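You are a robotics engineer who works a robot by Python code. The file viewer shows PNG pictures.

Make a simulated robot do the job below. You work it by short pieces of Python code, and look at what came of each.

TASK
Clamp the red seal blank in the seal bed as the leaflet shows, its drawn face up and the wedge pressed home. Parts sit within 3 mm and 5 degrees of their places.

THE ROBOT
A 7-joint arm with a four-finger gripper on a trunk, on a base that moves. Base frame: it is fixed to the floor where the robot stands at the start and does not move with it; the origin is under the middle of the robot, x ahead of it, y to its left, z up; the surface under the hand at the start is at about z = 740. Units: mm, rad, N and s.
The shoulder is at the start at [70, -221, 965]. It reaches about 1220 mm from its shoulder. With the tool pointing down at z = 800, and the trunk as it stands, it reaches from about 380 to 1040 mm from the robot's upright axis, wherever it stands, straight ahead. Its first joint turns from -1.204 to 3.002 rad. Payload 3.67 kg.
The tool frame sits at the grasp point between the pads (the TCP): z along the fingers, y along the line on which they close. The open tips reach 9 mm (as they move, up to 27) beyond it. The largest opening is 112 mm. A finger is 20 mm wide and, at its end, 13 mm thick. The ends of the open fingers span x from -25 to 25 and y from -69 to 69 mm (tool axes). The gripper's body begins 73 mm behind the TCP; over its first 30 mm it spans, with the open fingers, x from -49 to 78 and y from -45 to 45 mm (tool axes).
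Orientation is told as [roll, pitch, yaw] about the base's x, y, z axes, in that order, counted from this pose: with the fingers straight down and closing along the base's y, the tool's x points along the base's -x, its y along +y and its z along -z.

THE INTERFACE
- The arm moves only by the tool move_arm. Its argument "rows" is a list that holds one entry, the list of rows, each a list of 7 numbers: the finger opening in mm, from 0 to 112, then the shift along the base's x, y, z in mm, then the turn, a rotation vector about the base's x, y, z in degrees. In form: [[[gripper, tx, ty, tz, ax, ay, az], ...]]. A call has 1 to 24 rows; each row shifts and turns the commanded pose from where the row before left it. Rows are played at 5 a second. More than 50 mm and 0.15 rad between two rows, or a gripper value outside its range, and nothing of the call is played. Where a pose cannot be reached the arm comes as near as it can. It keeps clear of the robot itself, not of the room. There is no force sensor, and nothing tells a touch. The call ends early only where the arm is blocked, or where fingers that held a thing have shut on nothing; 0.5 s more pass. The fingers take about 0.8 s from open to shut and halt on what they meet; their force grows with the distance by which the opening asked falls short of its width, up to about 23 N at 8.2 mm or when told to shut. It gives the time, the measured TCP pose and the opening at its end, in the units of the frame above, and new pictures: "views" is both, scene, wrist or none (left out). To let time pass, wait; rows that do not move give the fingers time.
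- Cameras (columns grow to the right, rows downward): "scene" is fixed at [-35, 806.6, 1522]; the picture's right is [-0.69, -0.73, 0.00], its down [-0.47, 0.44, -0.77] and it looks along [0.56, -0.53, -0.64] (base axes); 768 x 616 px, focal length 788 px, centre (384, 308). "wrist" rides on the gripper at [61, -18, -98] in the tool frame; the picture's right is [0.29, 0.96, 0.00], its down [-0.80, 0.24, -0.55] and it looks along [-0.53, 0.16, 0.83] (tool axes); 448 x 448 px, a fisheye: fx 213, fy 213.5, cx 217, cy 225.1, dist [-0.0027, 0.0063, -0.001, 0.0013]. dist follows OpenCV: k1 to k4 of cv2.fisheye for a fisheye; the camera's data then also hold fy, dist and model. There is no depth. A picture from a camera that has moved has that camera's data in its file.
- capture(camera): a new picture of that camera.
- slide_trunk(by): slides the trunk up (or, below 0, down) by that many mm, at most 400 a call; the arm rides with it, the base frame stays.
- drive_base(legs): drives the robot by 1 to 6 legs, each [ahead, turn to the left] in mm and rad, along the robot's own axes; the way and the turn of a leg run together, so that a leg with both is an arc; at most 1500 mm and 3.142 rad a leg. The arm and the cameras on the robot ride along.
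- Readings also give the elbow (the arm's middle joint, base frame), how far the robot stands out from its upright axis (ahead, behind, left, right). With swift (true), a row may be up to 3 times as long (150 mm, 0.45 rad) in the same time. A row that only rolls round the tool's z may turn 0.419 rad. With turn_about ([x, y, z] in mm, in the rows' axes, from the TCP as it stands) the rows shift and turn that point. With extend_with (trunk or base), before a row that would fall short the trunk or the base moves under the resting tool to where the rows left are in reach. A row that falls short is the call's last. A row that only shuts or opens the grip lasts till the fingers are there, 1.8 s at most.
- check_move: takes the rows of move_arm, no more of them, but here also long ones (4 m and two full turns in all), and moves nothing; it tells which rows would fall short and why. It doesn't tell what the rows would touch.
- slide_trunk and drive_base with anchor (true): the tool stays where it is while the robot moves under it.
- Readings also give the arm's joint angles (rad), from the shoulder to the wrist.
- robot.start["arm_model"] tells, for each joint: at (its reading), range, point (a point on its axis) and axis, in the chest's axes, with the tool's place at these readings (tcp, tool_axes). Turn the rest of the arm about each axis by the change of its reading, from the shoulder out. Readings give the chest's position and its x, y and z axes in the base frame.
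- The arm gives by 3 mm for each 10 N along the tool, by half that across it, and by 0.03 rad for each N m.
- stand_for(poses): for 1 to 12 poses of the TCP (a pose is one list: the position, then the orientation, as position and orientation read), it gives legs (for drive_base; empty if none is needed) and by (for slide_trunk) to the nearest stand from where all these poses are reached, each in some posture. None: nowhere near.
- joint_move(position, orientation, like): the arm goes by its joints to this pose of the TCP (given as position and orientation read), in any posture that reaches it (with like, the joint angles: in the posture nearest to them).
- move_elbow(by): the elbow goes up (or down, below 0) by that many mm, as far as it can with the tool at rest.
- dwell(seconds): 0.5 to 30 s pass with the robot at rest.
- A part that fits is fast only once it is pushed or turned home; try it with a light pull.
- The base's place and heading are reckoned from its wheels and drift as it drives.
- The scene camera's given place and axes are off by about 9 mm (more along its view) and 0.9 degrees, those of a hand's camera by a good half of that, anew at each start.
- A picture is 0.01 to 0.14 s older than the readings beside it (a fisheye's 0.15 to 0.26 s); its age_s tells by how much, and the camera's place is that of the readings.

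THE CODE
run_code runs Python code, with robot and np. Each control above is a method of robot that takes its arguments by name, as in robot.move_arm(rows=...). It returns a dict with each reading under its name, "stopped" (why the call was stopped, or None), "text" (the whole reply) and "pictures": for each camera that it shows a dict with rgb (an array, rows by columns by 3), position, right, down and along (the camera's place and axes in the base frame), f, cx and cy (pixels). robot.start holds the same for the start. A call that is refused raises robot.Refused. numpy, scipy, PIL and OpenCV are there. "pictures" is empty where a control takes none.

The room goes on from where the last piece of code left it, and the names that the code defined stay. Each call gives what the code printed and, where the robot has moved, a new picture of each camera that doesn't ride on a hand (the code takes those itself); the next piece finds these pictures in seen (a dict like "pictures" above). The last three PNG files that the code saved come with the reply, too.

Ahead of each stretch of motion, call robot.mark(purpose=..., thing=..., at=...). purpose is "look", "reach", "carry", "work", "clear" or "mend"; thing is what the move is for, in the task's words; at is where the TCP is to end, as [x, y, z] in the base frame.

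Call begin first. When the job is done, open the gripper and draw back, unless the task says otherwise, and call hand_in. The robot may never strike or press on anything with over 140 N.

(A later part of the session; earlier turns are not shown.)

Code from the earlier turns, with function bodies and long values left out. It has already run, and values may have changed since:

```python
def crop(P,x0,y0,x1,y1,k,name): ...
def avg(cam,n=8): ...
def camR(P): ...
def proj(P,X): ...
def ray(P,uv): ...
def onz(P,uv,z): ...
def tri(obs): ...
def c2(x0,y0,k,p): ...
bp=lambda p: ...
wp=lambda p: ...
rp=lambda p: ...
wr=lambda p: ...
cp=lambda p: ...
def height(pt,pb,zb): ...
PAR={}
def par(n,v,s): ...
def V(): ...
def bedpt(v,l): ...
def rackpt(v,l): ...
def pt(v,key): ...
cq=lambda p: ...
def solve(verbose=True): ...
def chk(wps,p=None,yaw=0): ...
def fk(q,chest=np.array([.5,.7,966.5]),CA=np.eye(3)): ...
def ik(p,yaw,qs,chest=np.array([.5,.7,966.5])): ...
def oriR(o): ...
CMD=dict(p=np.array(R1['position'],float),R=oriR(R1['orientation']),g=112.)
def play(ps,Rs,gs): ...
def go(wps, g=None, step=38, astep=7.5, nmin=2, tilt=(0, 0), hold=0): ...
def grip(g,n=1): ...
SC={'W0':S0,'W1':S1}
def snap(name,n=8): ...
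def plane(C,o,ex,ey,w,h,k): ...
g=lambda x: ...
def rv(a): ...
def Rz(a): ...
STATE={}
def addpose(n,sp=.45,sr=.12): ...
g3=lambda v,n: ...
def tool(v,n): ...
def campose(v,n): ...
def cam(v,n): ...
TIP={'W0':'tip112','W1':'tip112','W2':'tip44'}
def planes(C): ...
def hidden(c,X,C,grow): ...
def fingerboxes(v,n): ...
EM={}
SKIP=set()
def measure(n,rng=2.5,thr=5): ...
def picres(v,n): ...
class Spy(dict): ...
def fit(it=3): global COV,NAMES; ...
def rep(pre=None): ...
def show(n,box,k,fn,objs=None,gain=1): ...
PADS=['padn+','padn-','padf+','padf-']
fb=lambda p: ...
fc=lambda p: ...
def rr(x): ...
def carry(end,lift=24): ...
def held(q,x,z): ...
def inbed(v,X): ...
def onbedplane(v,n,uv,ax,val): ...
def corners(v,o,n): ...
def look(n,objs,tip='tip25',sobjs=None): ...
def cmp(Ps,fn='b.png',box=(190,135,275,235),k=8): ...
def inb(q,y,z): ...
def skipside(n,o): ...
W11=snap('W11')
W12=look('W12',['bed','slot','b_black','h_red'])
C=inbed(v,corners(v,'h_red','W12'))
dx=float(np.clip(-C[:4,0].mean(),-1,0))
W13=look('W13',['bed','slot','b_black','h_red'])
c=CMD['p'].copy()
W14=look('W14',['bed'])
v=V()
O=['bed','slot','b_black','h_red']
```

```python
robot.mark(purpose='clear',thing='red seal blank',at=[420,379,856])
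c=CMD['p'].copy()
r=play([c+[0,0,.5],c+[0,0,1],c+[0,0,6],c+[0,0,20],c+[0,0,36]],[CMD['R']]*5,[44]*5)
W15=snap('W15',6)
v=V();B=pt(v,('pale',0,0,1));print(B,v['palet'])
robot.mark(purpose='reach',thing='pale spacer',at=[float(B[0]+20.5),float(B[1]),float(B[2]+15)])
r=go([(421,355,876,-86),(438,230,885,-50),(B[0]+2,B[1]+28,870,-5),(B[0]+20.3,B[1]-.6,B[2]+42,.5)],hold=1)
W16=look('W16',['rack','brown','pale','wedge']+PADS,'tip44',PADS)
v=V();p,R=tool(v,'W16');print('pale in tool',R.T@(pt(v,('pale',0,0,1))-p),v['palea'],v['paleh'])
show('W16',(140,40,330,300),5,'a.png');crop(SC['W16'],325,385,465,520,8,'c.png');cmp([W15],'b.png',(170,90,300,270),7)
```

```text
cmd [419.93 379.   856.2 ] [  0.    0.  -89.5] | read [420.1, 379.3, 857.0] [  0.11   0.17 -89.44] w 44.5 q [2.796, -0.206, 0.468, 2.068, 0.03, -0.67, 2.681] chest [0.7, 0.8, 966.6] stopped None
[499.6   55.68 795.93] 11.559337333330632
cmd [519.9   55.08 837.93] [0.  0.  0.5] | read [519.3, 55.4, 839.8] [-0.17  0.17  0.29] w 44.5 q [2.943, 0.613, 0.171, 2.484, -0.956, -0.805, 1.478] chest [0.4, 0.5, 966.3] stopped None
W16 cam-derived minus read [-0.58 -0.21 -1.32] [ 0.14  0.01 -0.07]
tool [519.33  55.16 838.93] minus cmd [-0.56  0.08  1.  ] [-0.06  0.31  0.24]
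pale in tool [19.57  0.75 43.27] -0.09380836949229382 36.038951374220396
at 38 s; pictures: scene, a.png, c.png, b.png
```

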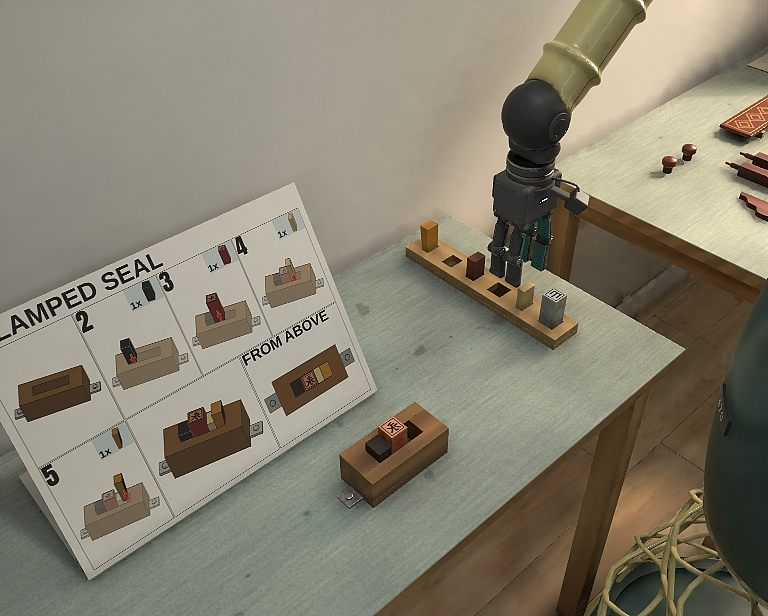

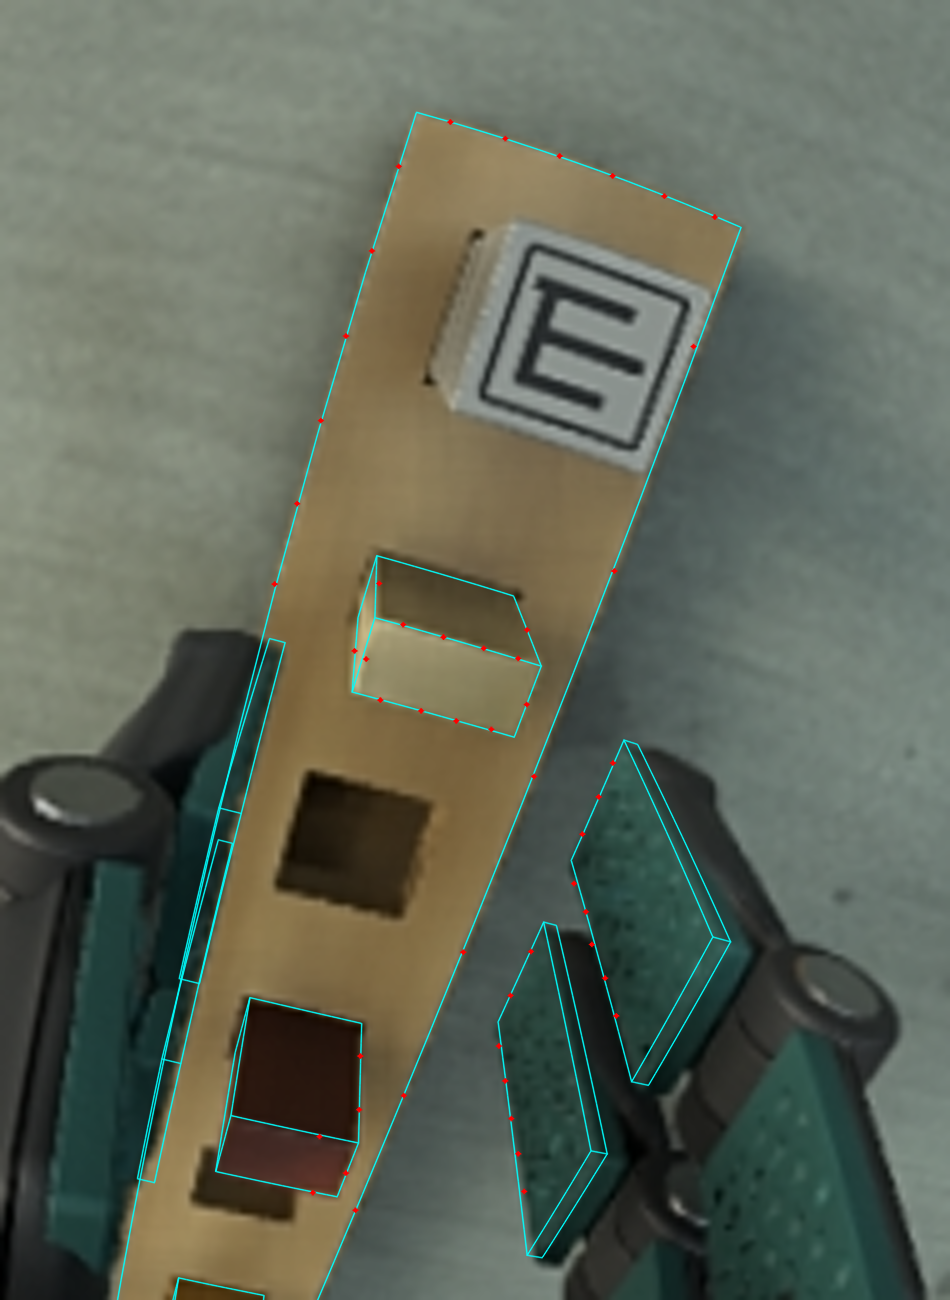

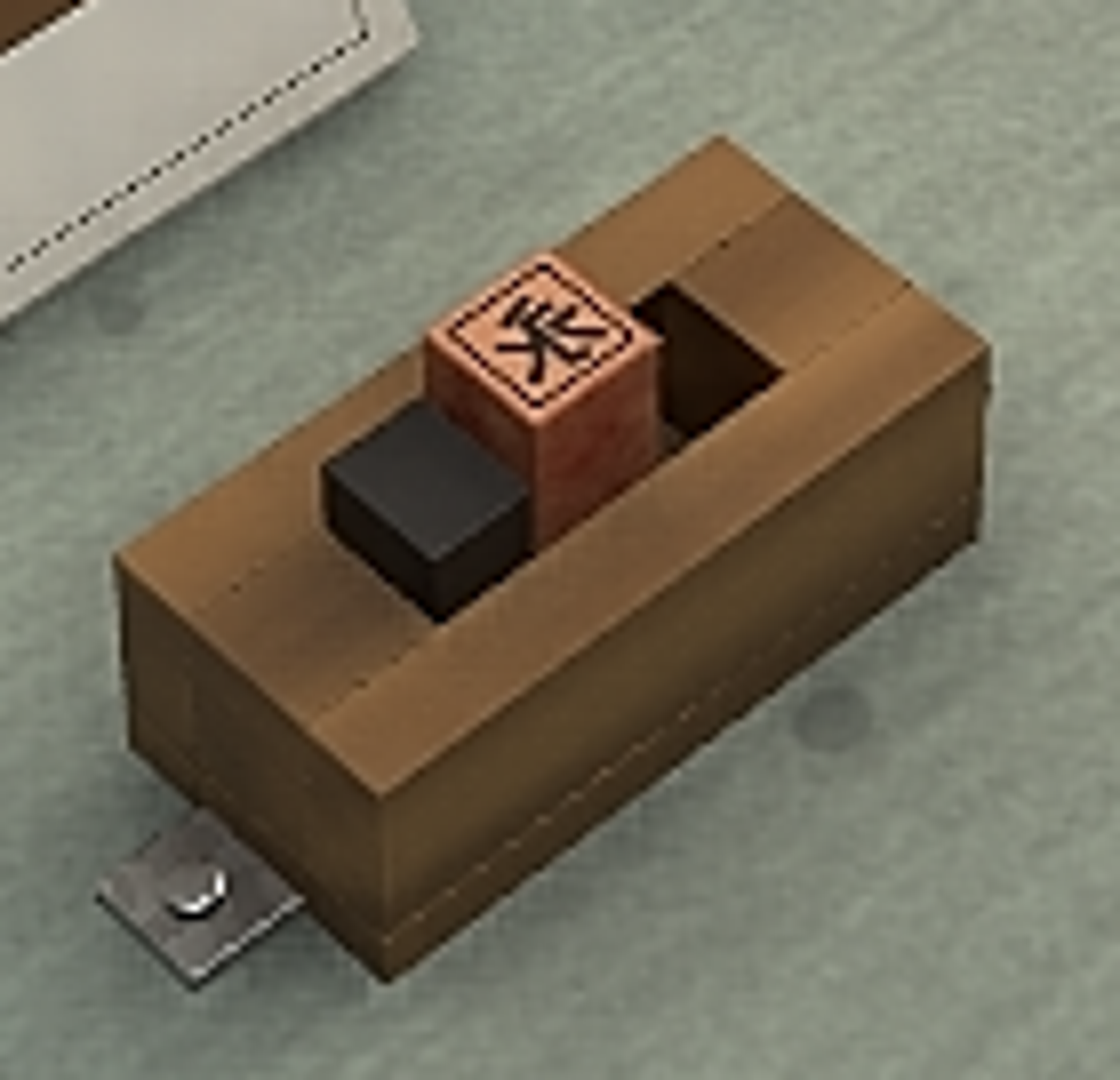

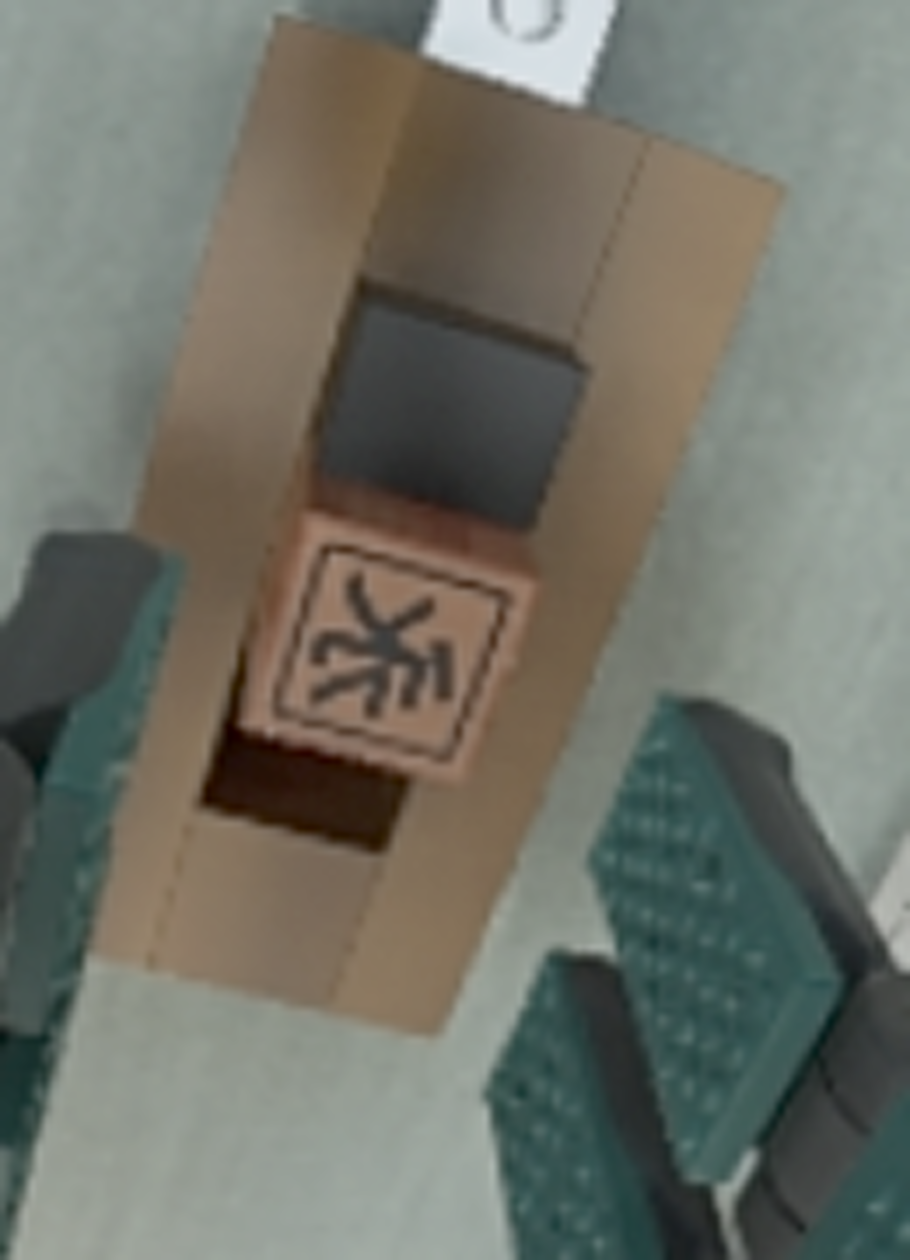

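```python
c=CMD['p'].copy()
r=go([(c[0]+.7,c[1]+.6,c[2]-27.9,.5)],step=14)
r=grip(0,2)
W17=look('W17',['rack','brown'],'tip25',['rack'])
v=V();p,R=tool(v,'W17');hp=R.T@(pt(v,('pale',0,0,1))-p);print('pale in tool',hp)
crop(W17,140,120,330,330,5,'a.png');crop(SC['W17'],460,230,580,340,8,'c.png')
```

```text
cmd [520.6   55.68 810.03] [0.  0.  0.5] | read [519.2, 57.1, 812.0] [-0.17  0.17  0.29] w 44.5 q [2.883, 0.588, 0.155, 2.494, -1.018, -0.735, 1.524] chest [0.5, 0.6, 966.3] stopped None
cmd [520.6   55.68 810.03] [0.  0.  0.5] | read [519.6, 55.1, 811.7] [0.   0.23 0.69] w 25.2 q [2.883, 0.592, 0.155, 2.492, -1.019, -0.737, 1.513] chest [0.8, 0.5, 966.2] stopped None
W17 cam-derived minus read [0.68 0.63 0.19] [-0.09 -0.1  -0.04]
tool [520.03  55.43 811.12] minus cmd [-0.56 -0.26  1.09] [-0.09  0.15  0.66]
pale in tool [20.47  0.65 15.27]
at 40 s; pictures: scene, w.png, a.png, c.png
```

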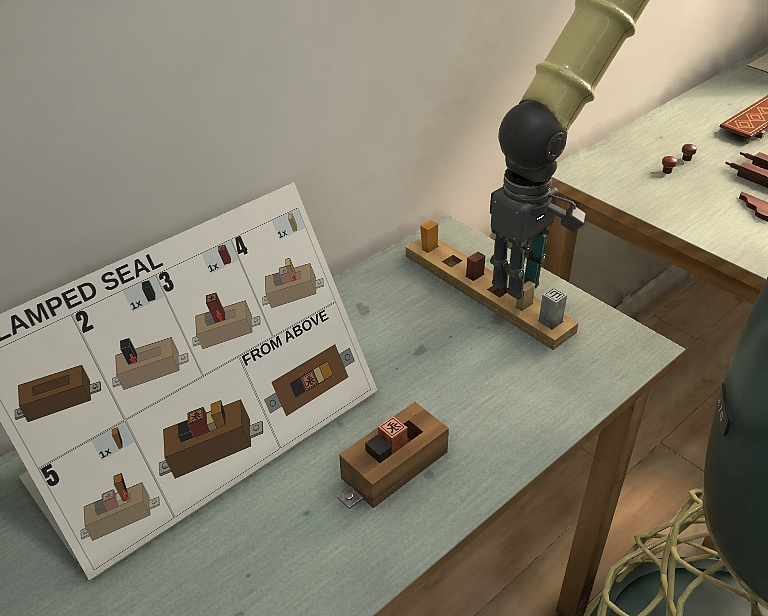

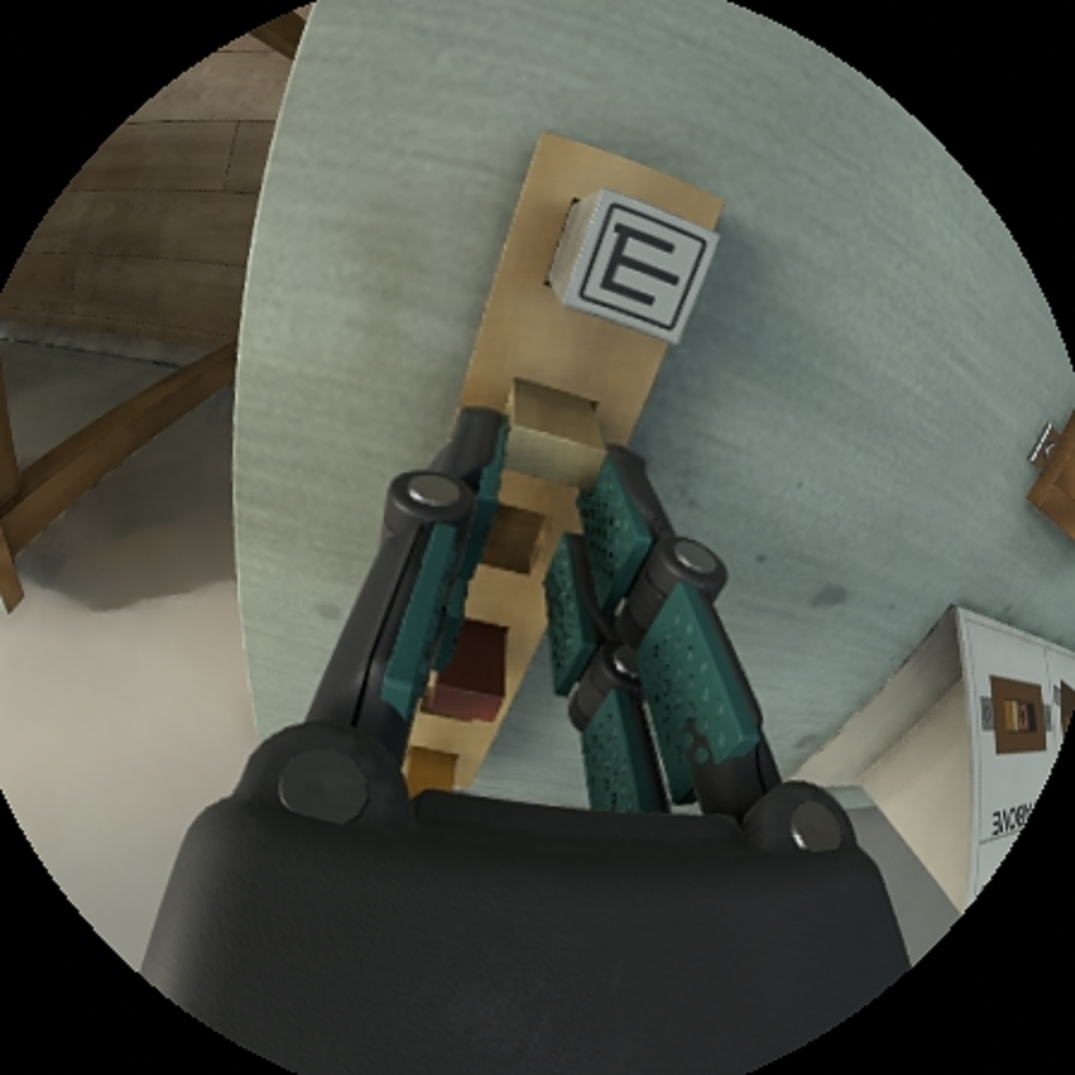

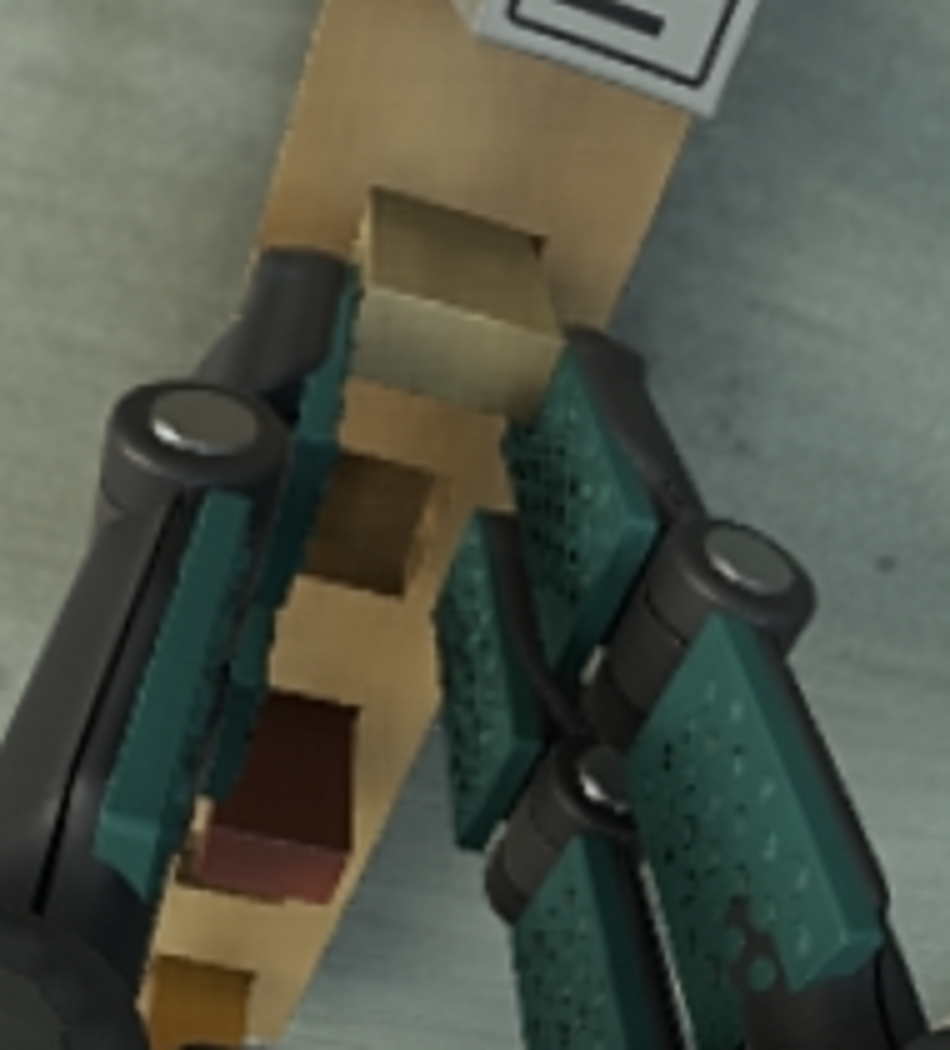

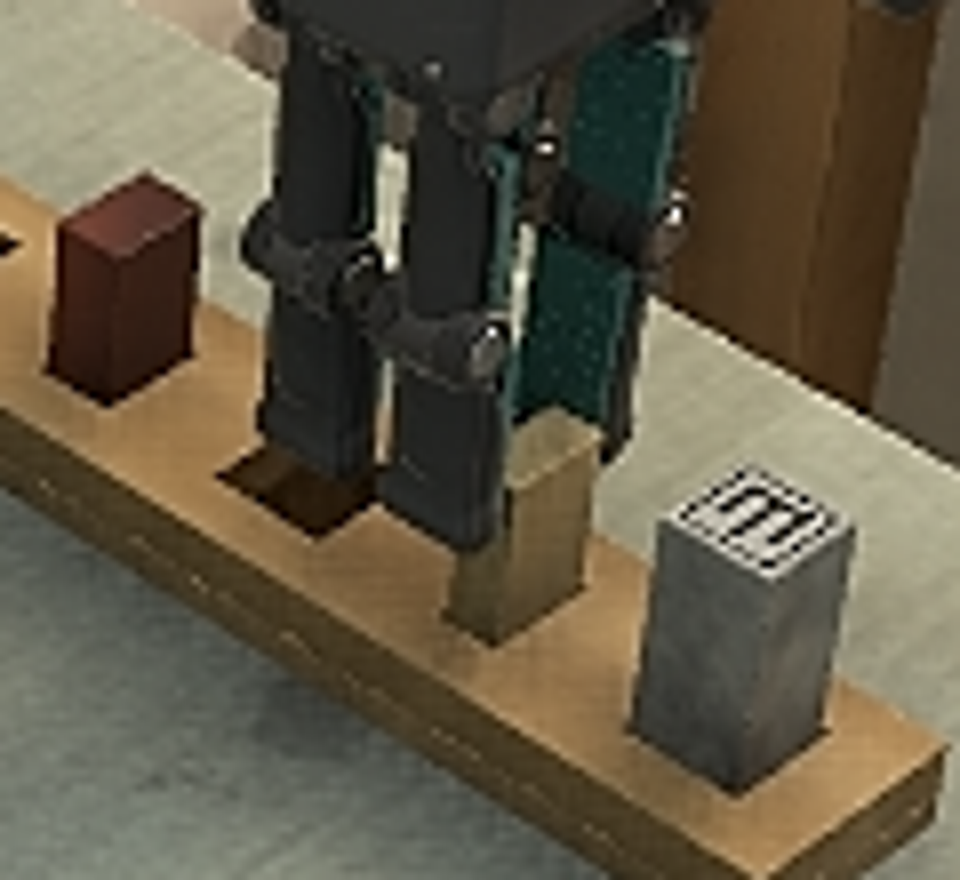

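```python
robot.mark(purpose='carry',thing='pale spacer',at=[420,355,814])
r=carry((420.2,349.5,866,-89.5))
# the black spacer has been pushed to the wall since the earlier pictures
for n in list(EM):
    EM[n]=[e for e in EM[n] if e[0]!='b_black']
inb('black',26,13.8);inb('red',4,28);PAR['b_blackp1'][0]=.6
held('pale',hp[0],hp[2])
addpose('W15');TIP['W15']='tip44';STATE['W15']=['bed','slot','b_black','b_red'];STATE['S16']=['bed','slot','b_black','b_red']
for n in ('W15','W18','W19','W20'): skipside(n,'b_black');skipside(n,'b_red')
for rg in (1.5,1.2):
    measure('W15',rg,3);measure('S16',rg,3);fit(2)
W18=look('W18',['bed','slot','b_black','b_red','h_pale'])
rep(['h_pale','pale','pocket'])
show('W18',(175,60,305,240),7,'a.png',gain=1.3);show('S18',(335,360,475,510),8,'c.png',gain=1.3);cmp([W17,W18])
```

```text
cmd [420.2 349.5 866. ] [  0.    0.  -89.5] | read [420.5, 348.3, 866.1] [  0.     0.11 -89.44] w 25.2 q [2.812, -0.119, 0.49, 2.126, -0.084, -0.668, 2.766] chest [0.6, 0.5, 966.3] stopped None
W15 cam-derived minus read [-0.59  0.28 -0.16] [ 0.    0.09 -0.02]
W18 cam-derived minus read [-2.35  0.77  0.72] [ 0.12  0.01 -0.07]
tool [419.74 349.52 865.77] minus cmd [-0.46  0.02 -0.23] [ -0.08   0.06 -89.52]
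b_black foot [  0.58  25.9  -32.79] y 16.07 35.73 top [ 0.54 25.88 13.95] y 16.05 35.71
b_red foot [ -0.54   3.9  -32.14] y -8.41 16.21 top [-0.44  3.57 28.5 ] y -8.74 15.88
h_pale foot [ -0.17 -19.09  18.24] y -24.95 -13.24 top [  0.29 -20.05  65.  ] y -25.9 -14.19
{'S0': (146, 0.39), 'W0': (90, 0.88), 'W1': (84, 0.64), 'W2': (60, 0.78), 'S2': (3, 0.78), 'W3': (68, 0.97), 'S3': (3, 1.66), 'W4': (59, 0.7), 'W5': (54, 0.69), 'S5': (55, 0.37), 'W6': (41, 0.81), 'S6': (42, 0.39), 'W7': (37, 0.58), 'S7': (36, 0.36), 'W9': (37, 0.75), 'S9': (38, 0.28), 'W10': (74, 1.14), 'S10': (3, 0.97), 'W12': (33, 0.78), 'S12': (51, 0.32), 'W13': (27, 0.75), 'S13': (42, 0.35), 'W14': (20, 0.73), 'S14': (36, 0.44), 'W16': (51, 0.7), 'S16': (61, 0.3), 'W17': (22, 0.48), 'S17': (30, 0.48), 'W15': (48, 0.65), 'W18': (60, 0.82), 'S18': (63, 0.39)}
paleu -74.90±0.16; palev 0.09±0.09; palet 11.63±0.07; paleh 35.93±0.23; palew 0.16±0.32; palea -0.07±0.29; pocket 10.84±0.47; h_palep0 -19.77±0.31; h_palep1 -0.10±0.22; h_palep2 -14.81±0.64; h_paler0 -0.48±0.35; h_paler1 1.11±0.31; h_paler2 0.15±0.35
at 45 s; pictures: scene, a.png, c.png, b.png
```

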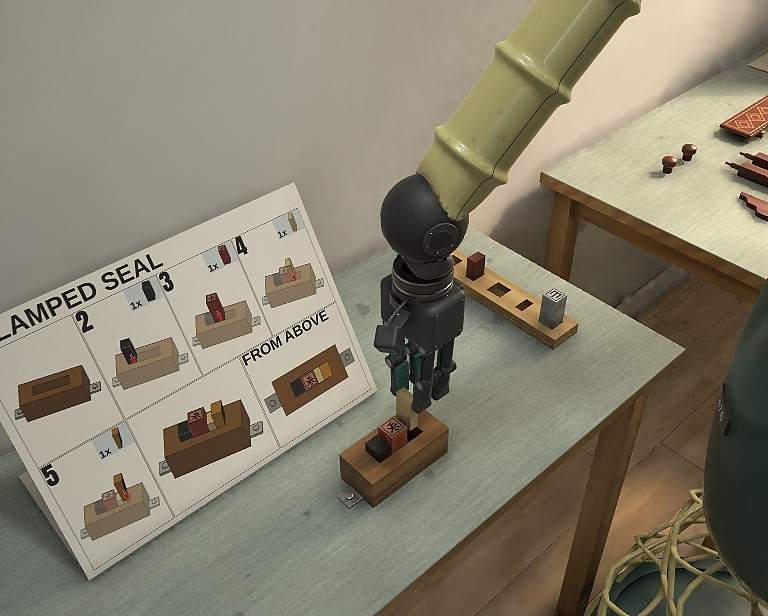

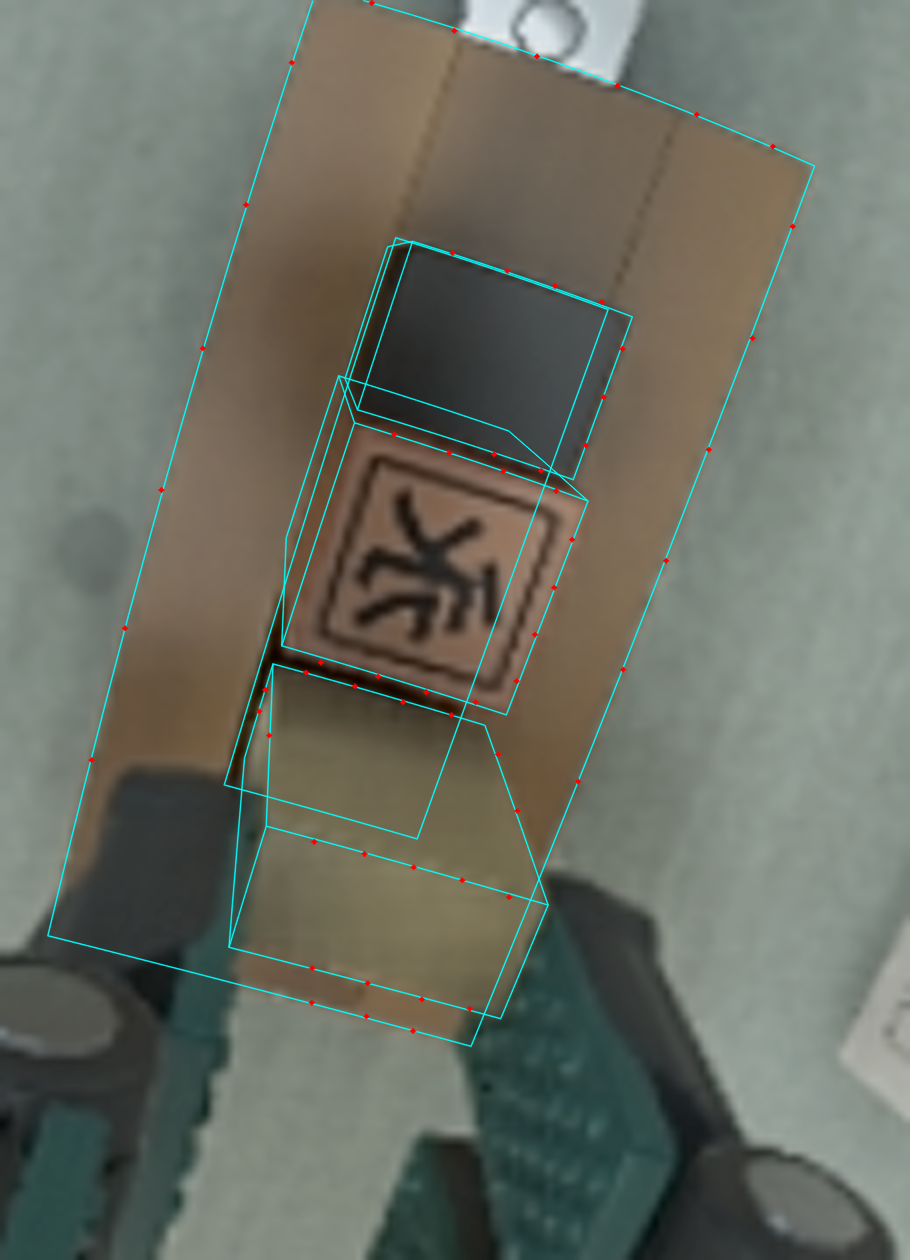

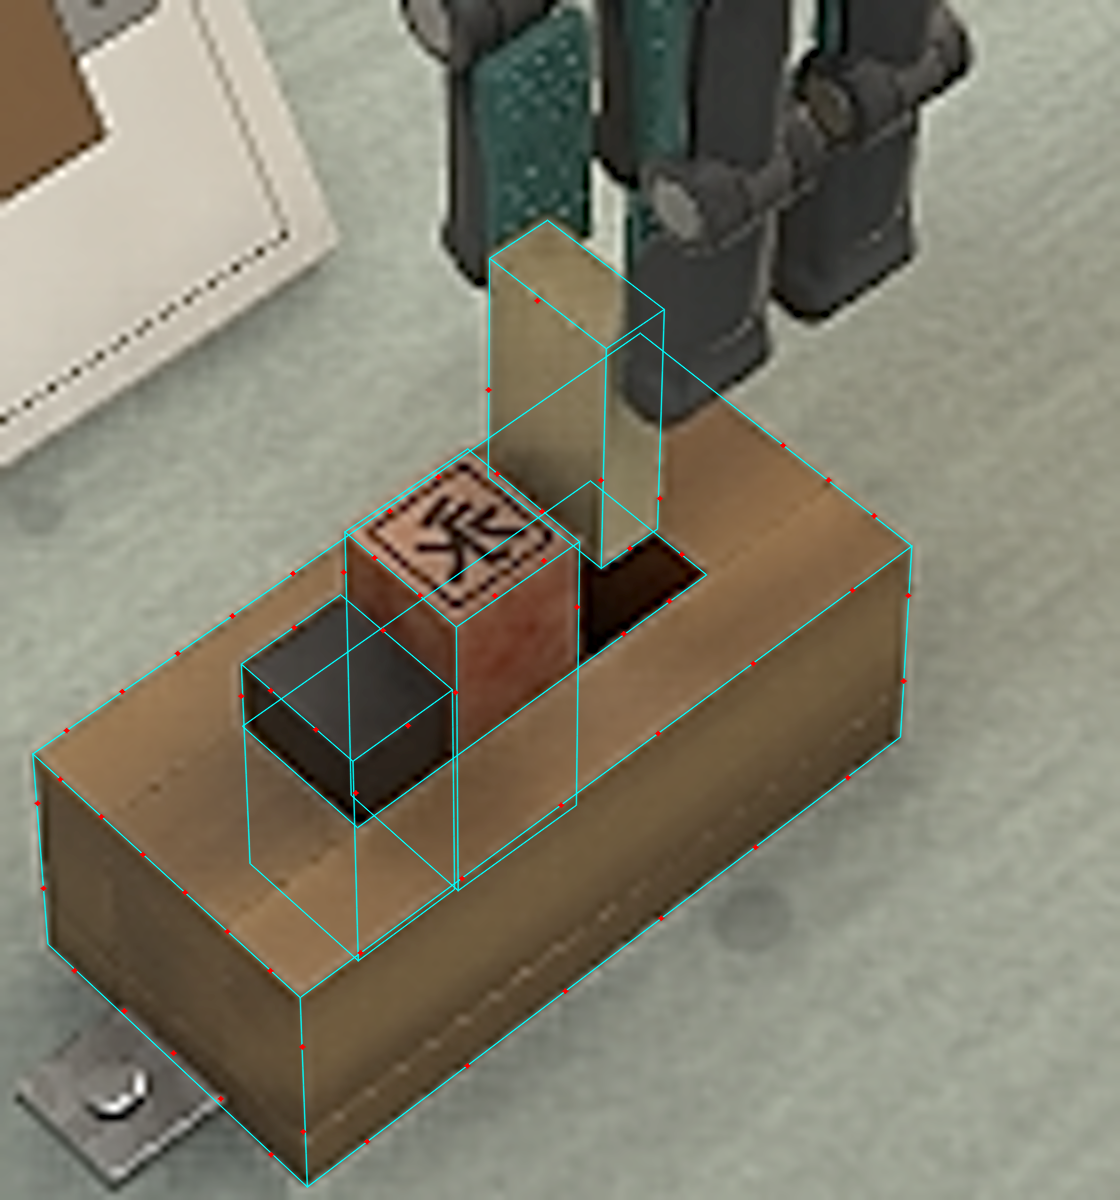

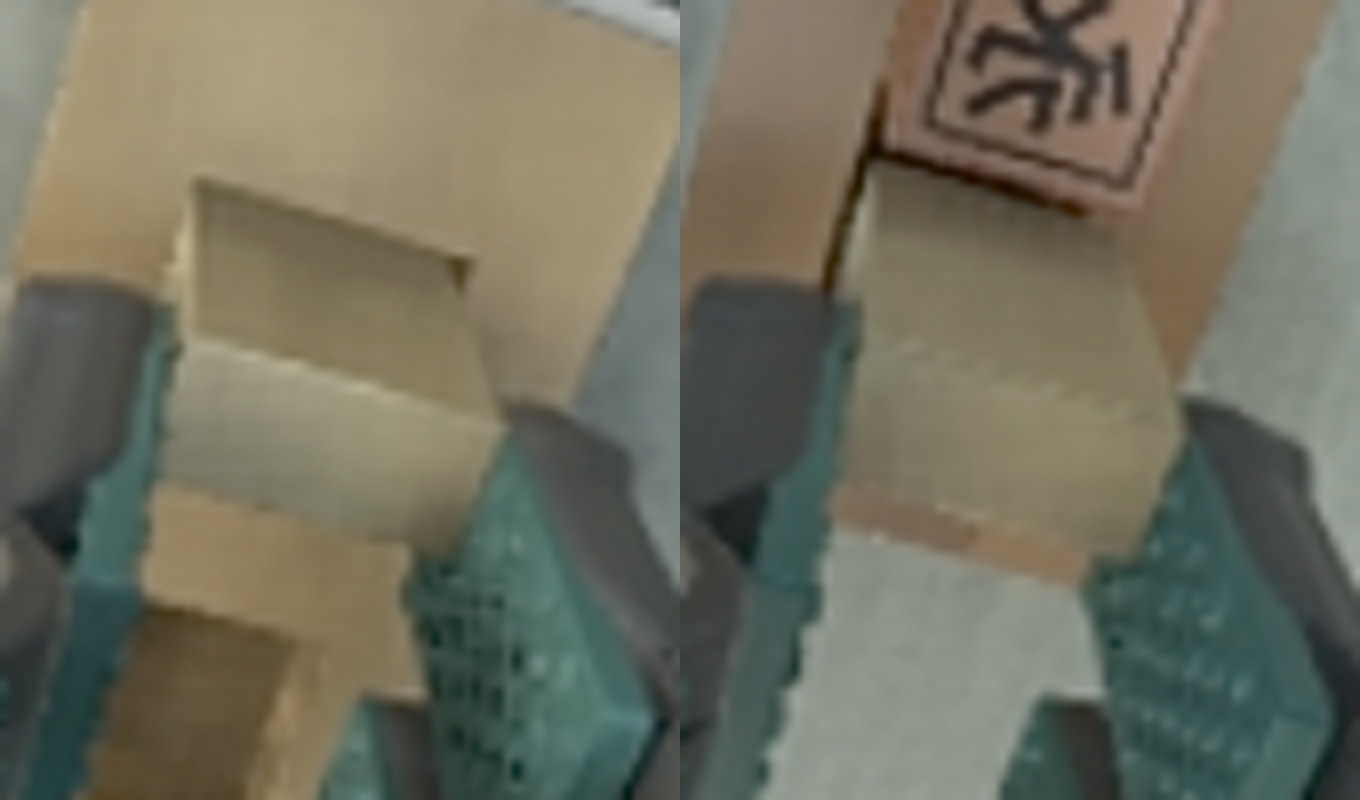

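```python
c=CMD['p'].copy()
r=play([c+d for d in ([.15,.8,-4],[.15,1.8,-10],[.15,2.3,-15],[.15,2.5,-19],[.15,2.5,-23])],[CMD['R']]*5,[0]*5)
W19=look('W19',['bed','slot','b_black','b_red','h_pale'])
show('W19',(175,60,315,240),7,'a.png',gain=1.3);show('S19',(335,360,475,510),8,'c.png',gain=1.3);cmp([W18,W19])
```

```text
cmd [420.35 352.   843.  ] [  0.    0.  -89.5] | read [419.4, 351.5, 844.6] [  0.11   0.11 -89.32] w 25.2 q [2.78, -0.143, 0.482, 2.131, -0.079, -0.623, 2.761] chest [0.6, 0.7, 966.3] stopped None
W19 cam-derived minus read [ 0.    2.24 -1.78] [ 0.16  0.08 -0.07]
tool [419.38 352.29 843.77] minus cmd [-0.97  0.29  0.77] [  0.03   0.17 -89.39]
b_black foot [  0.53  26.02 -32.85] y 16.1 35.93 top [ 0.48 26.   14.11] y 16.08 35.91
b_red foot [ -0.6    4.1  -32.52] y -8.18 16.38 top [-0.44  3.59 28.44] y -8.69 15.87
h_pale foot [ -0.5  -16.28  -3.54] y -22.16 -10.39 top [ -0.22 -16.91  43.48] y -22.8 -11.03
at 46 s; pictures: scene, a.png, c.png, b.png
```

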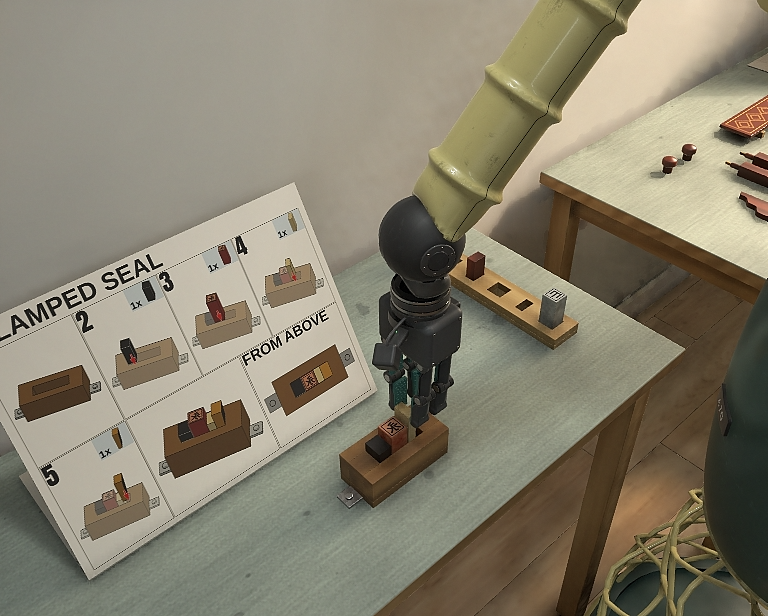

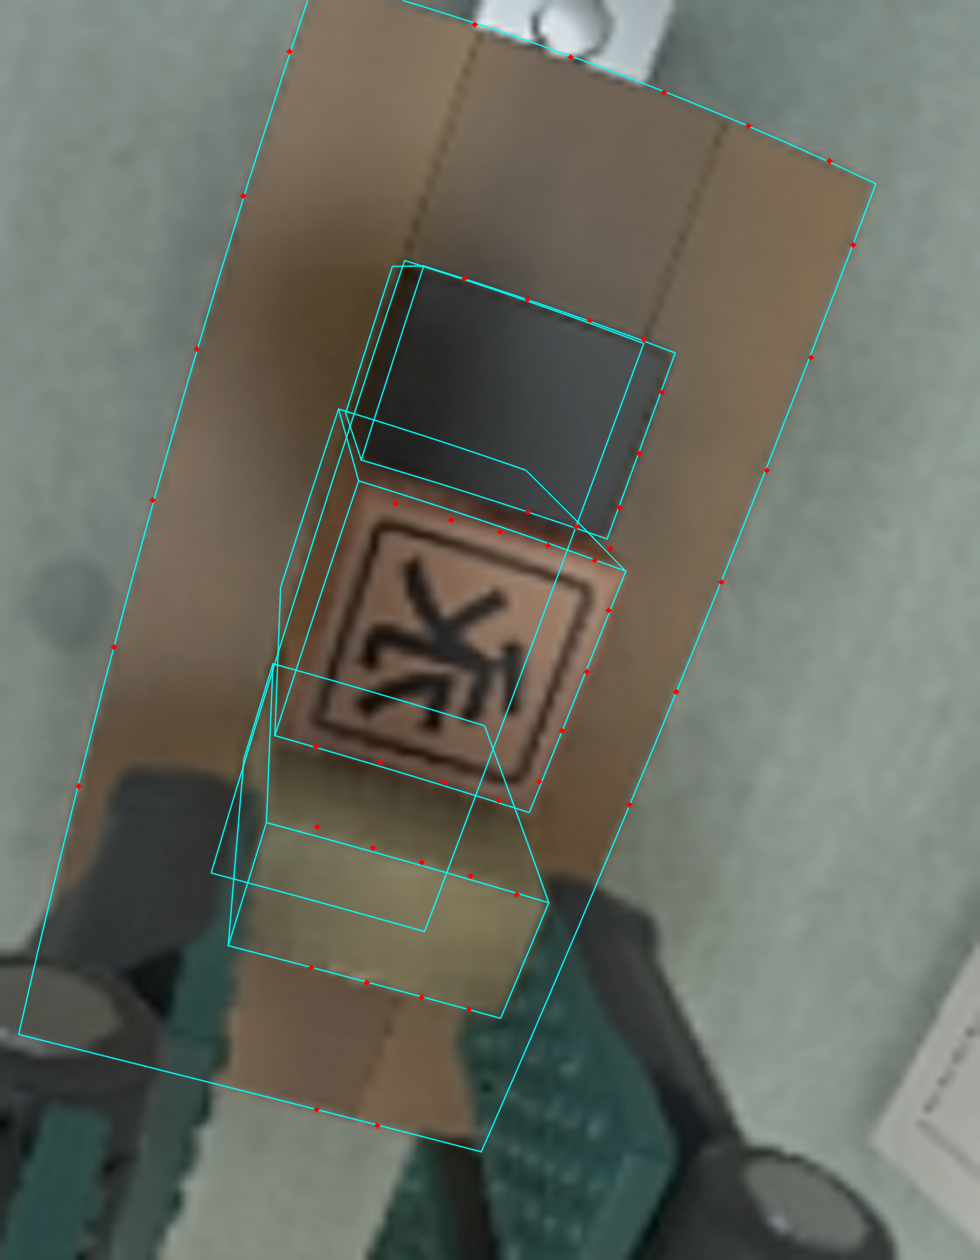

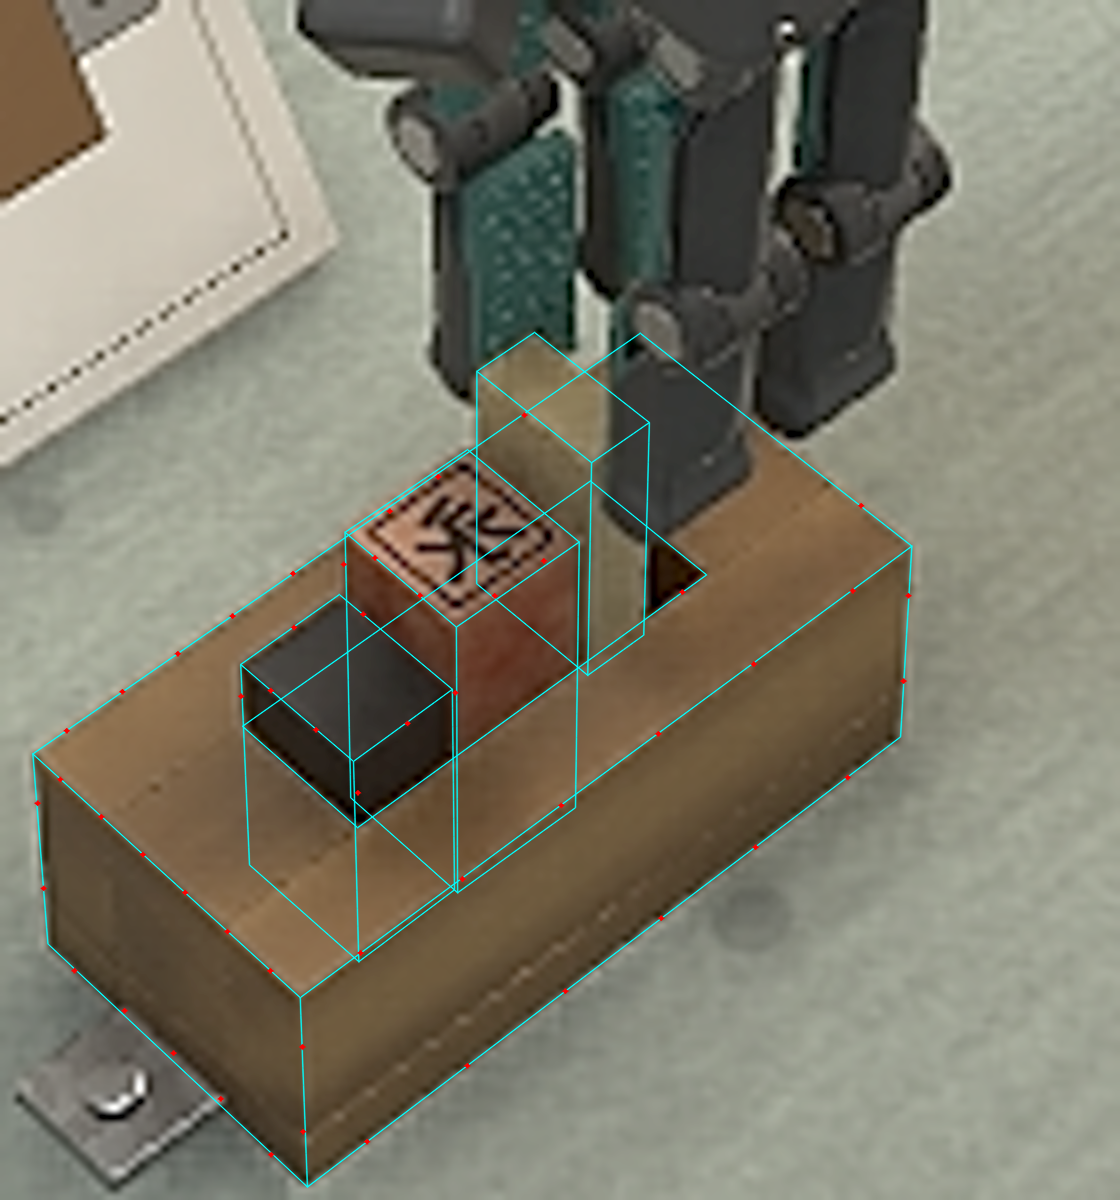

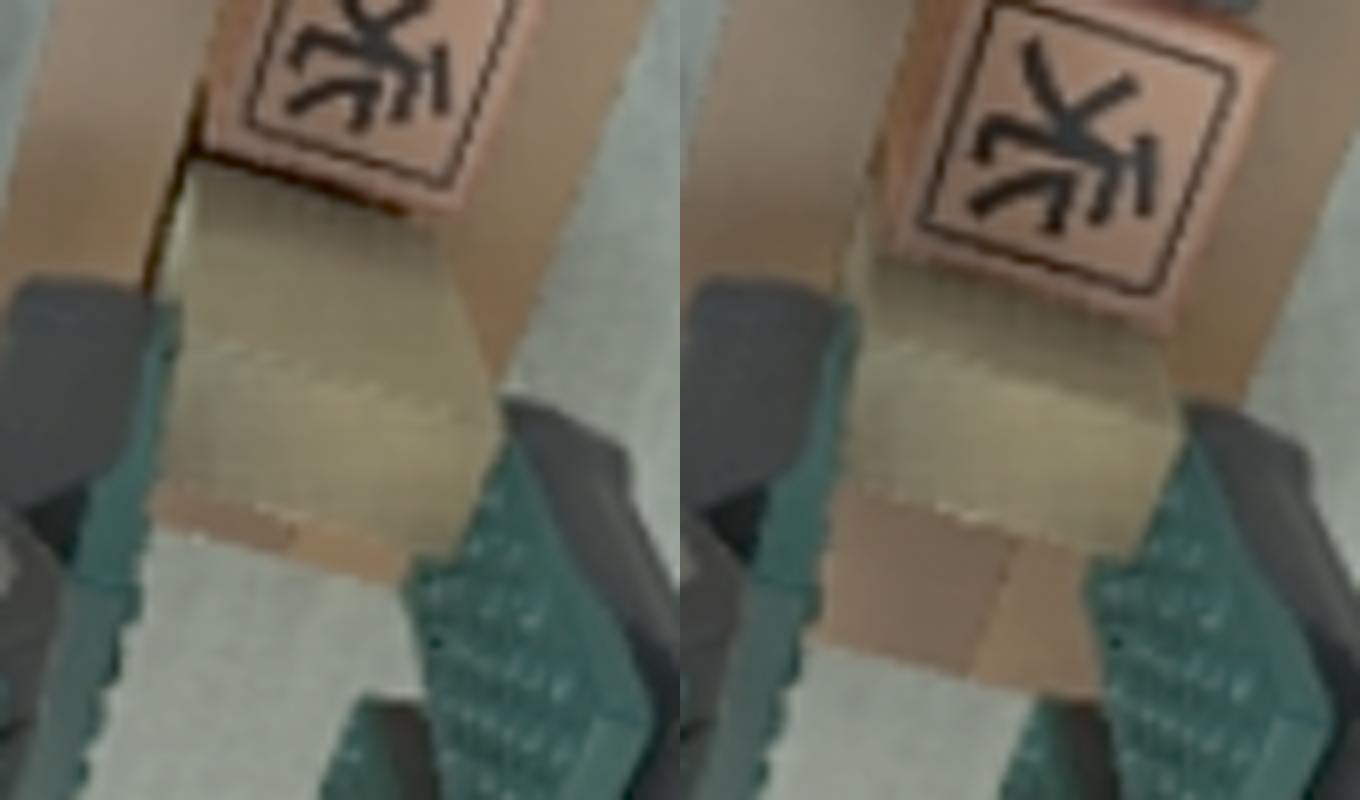

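```python
c=CMD['p'].copy()
r=play([c+d for d in ([.2,0,-5],[.3,.2,-13],[.3,.7,-20],[.3,1.4,-25],[.3,2.2,-27.8],[.3,2.7,-28.8],[.3,2.7,-29.9])],[CMD['R']]*7,[0]*7)
W20=look('W20',['bed','b_black'])
v=V();print(inbed(v,corners(v,'h_pale','W20')))
O=['bed','slot','b_black','b_red','h_pale']
show('W20',(175,60,335,260),6,'a.png',O,gain=1.3);show('S20',(335,370,465,510),8,'c.png',O,gain=1.3);cmp([W19,W20])
```

```text
cmd [420.65 354.7  813.1 ] [  0.    0.  -89.5] | read [420.2, 353.3, 815.1] [  0.     0.06 -89.32] w 25.2 q [2.731, -0.164, 0.475, 2.136, -0.087, -0.569, 2.77] chest [0.5, 0.5, 966.9] stopped None
W20 cam-derived minus read [ 0.06  1.99 -0.45] [-0.03  0.04 -0.05]
tool [420.12 354.12 814.71] minus cmd [-0.53 -0.58  1.61] [ -0.04   0.05 -89.39]
b_black foot [  0.43  26.01 -32.38] y 16.0 36.01 top [ 0.39 25.99 14.21] y 15.98 35.99
[[-12.19  -8.72 -32.4 ]
 [ 12.5   -8.66 -32.59]
 [-12.16 -20.45 -32.56]
 [ 12.53 -20.38 -32.75]
 [-11.83  -9.36  14.38]
 [ 12.86  -9.3   14.2 ]
 [-11.8  -21.09  14.22]
 [ 12.89 -21.02  14.04]]
at 48 s; pictures: scene, a.png, c.png, b.png
```

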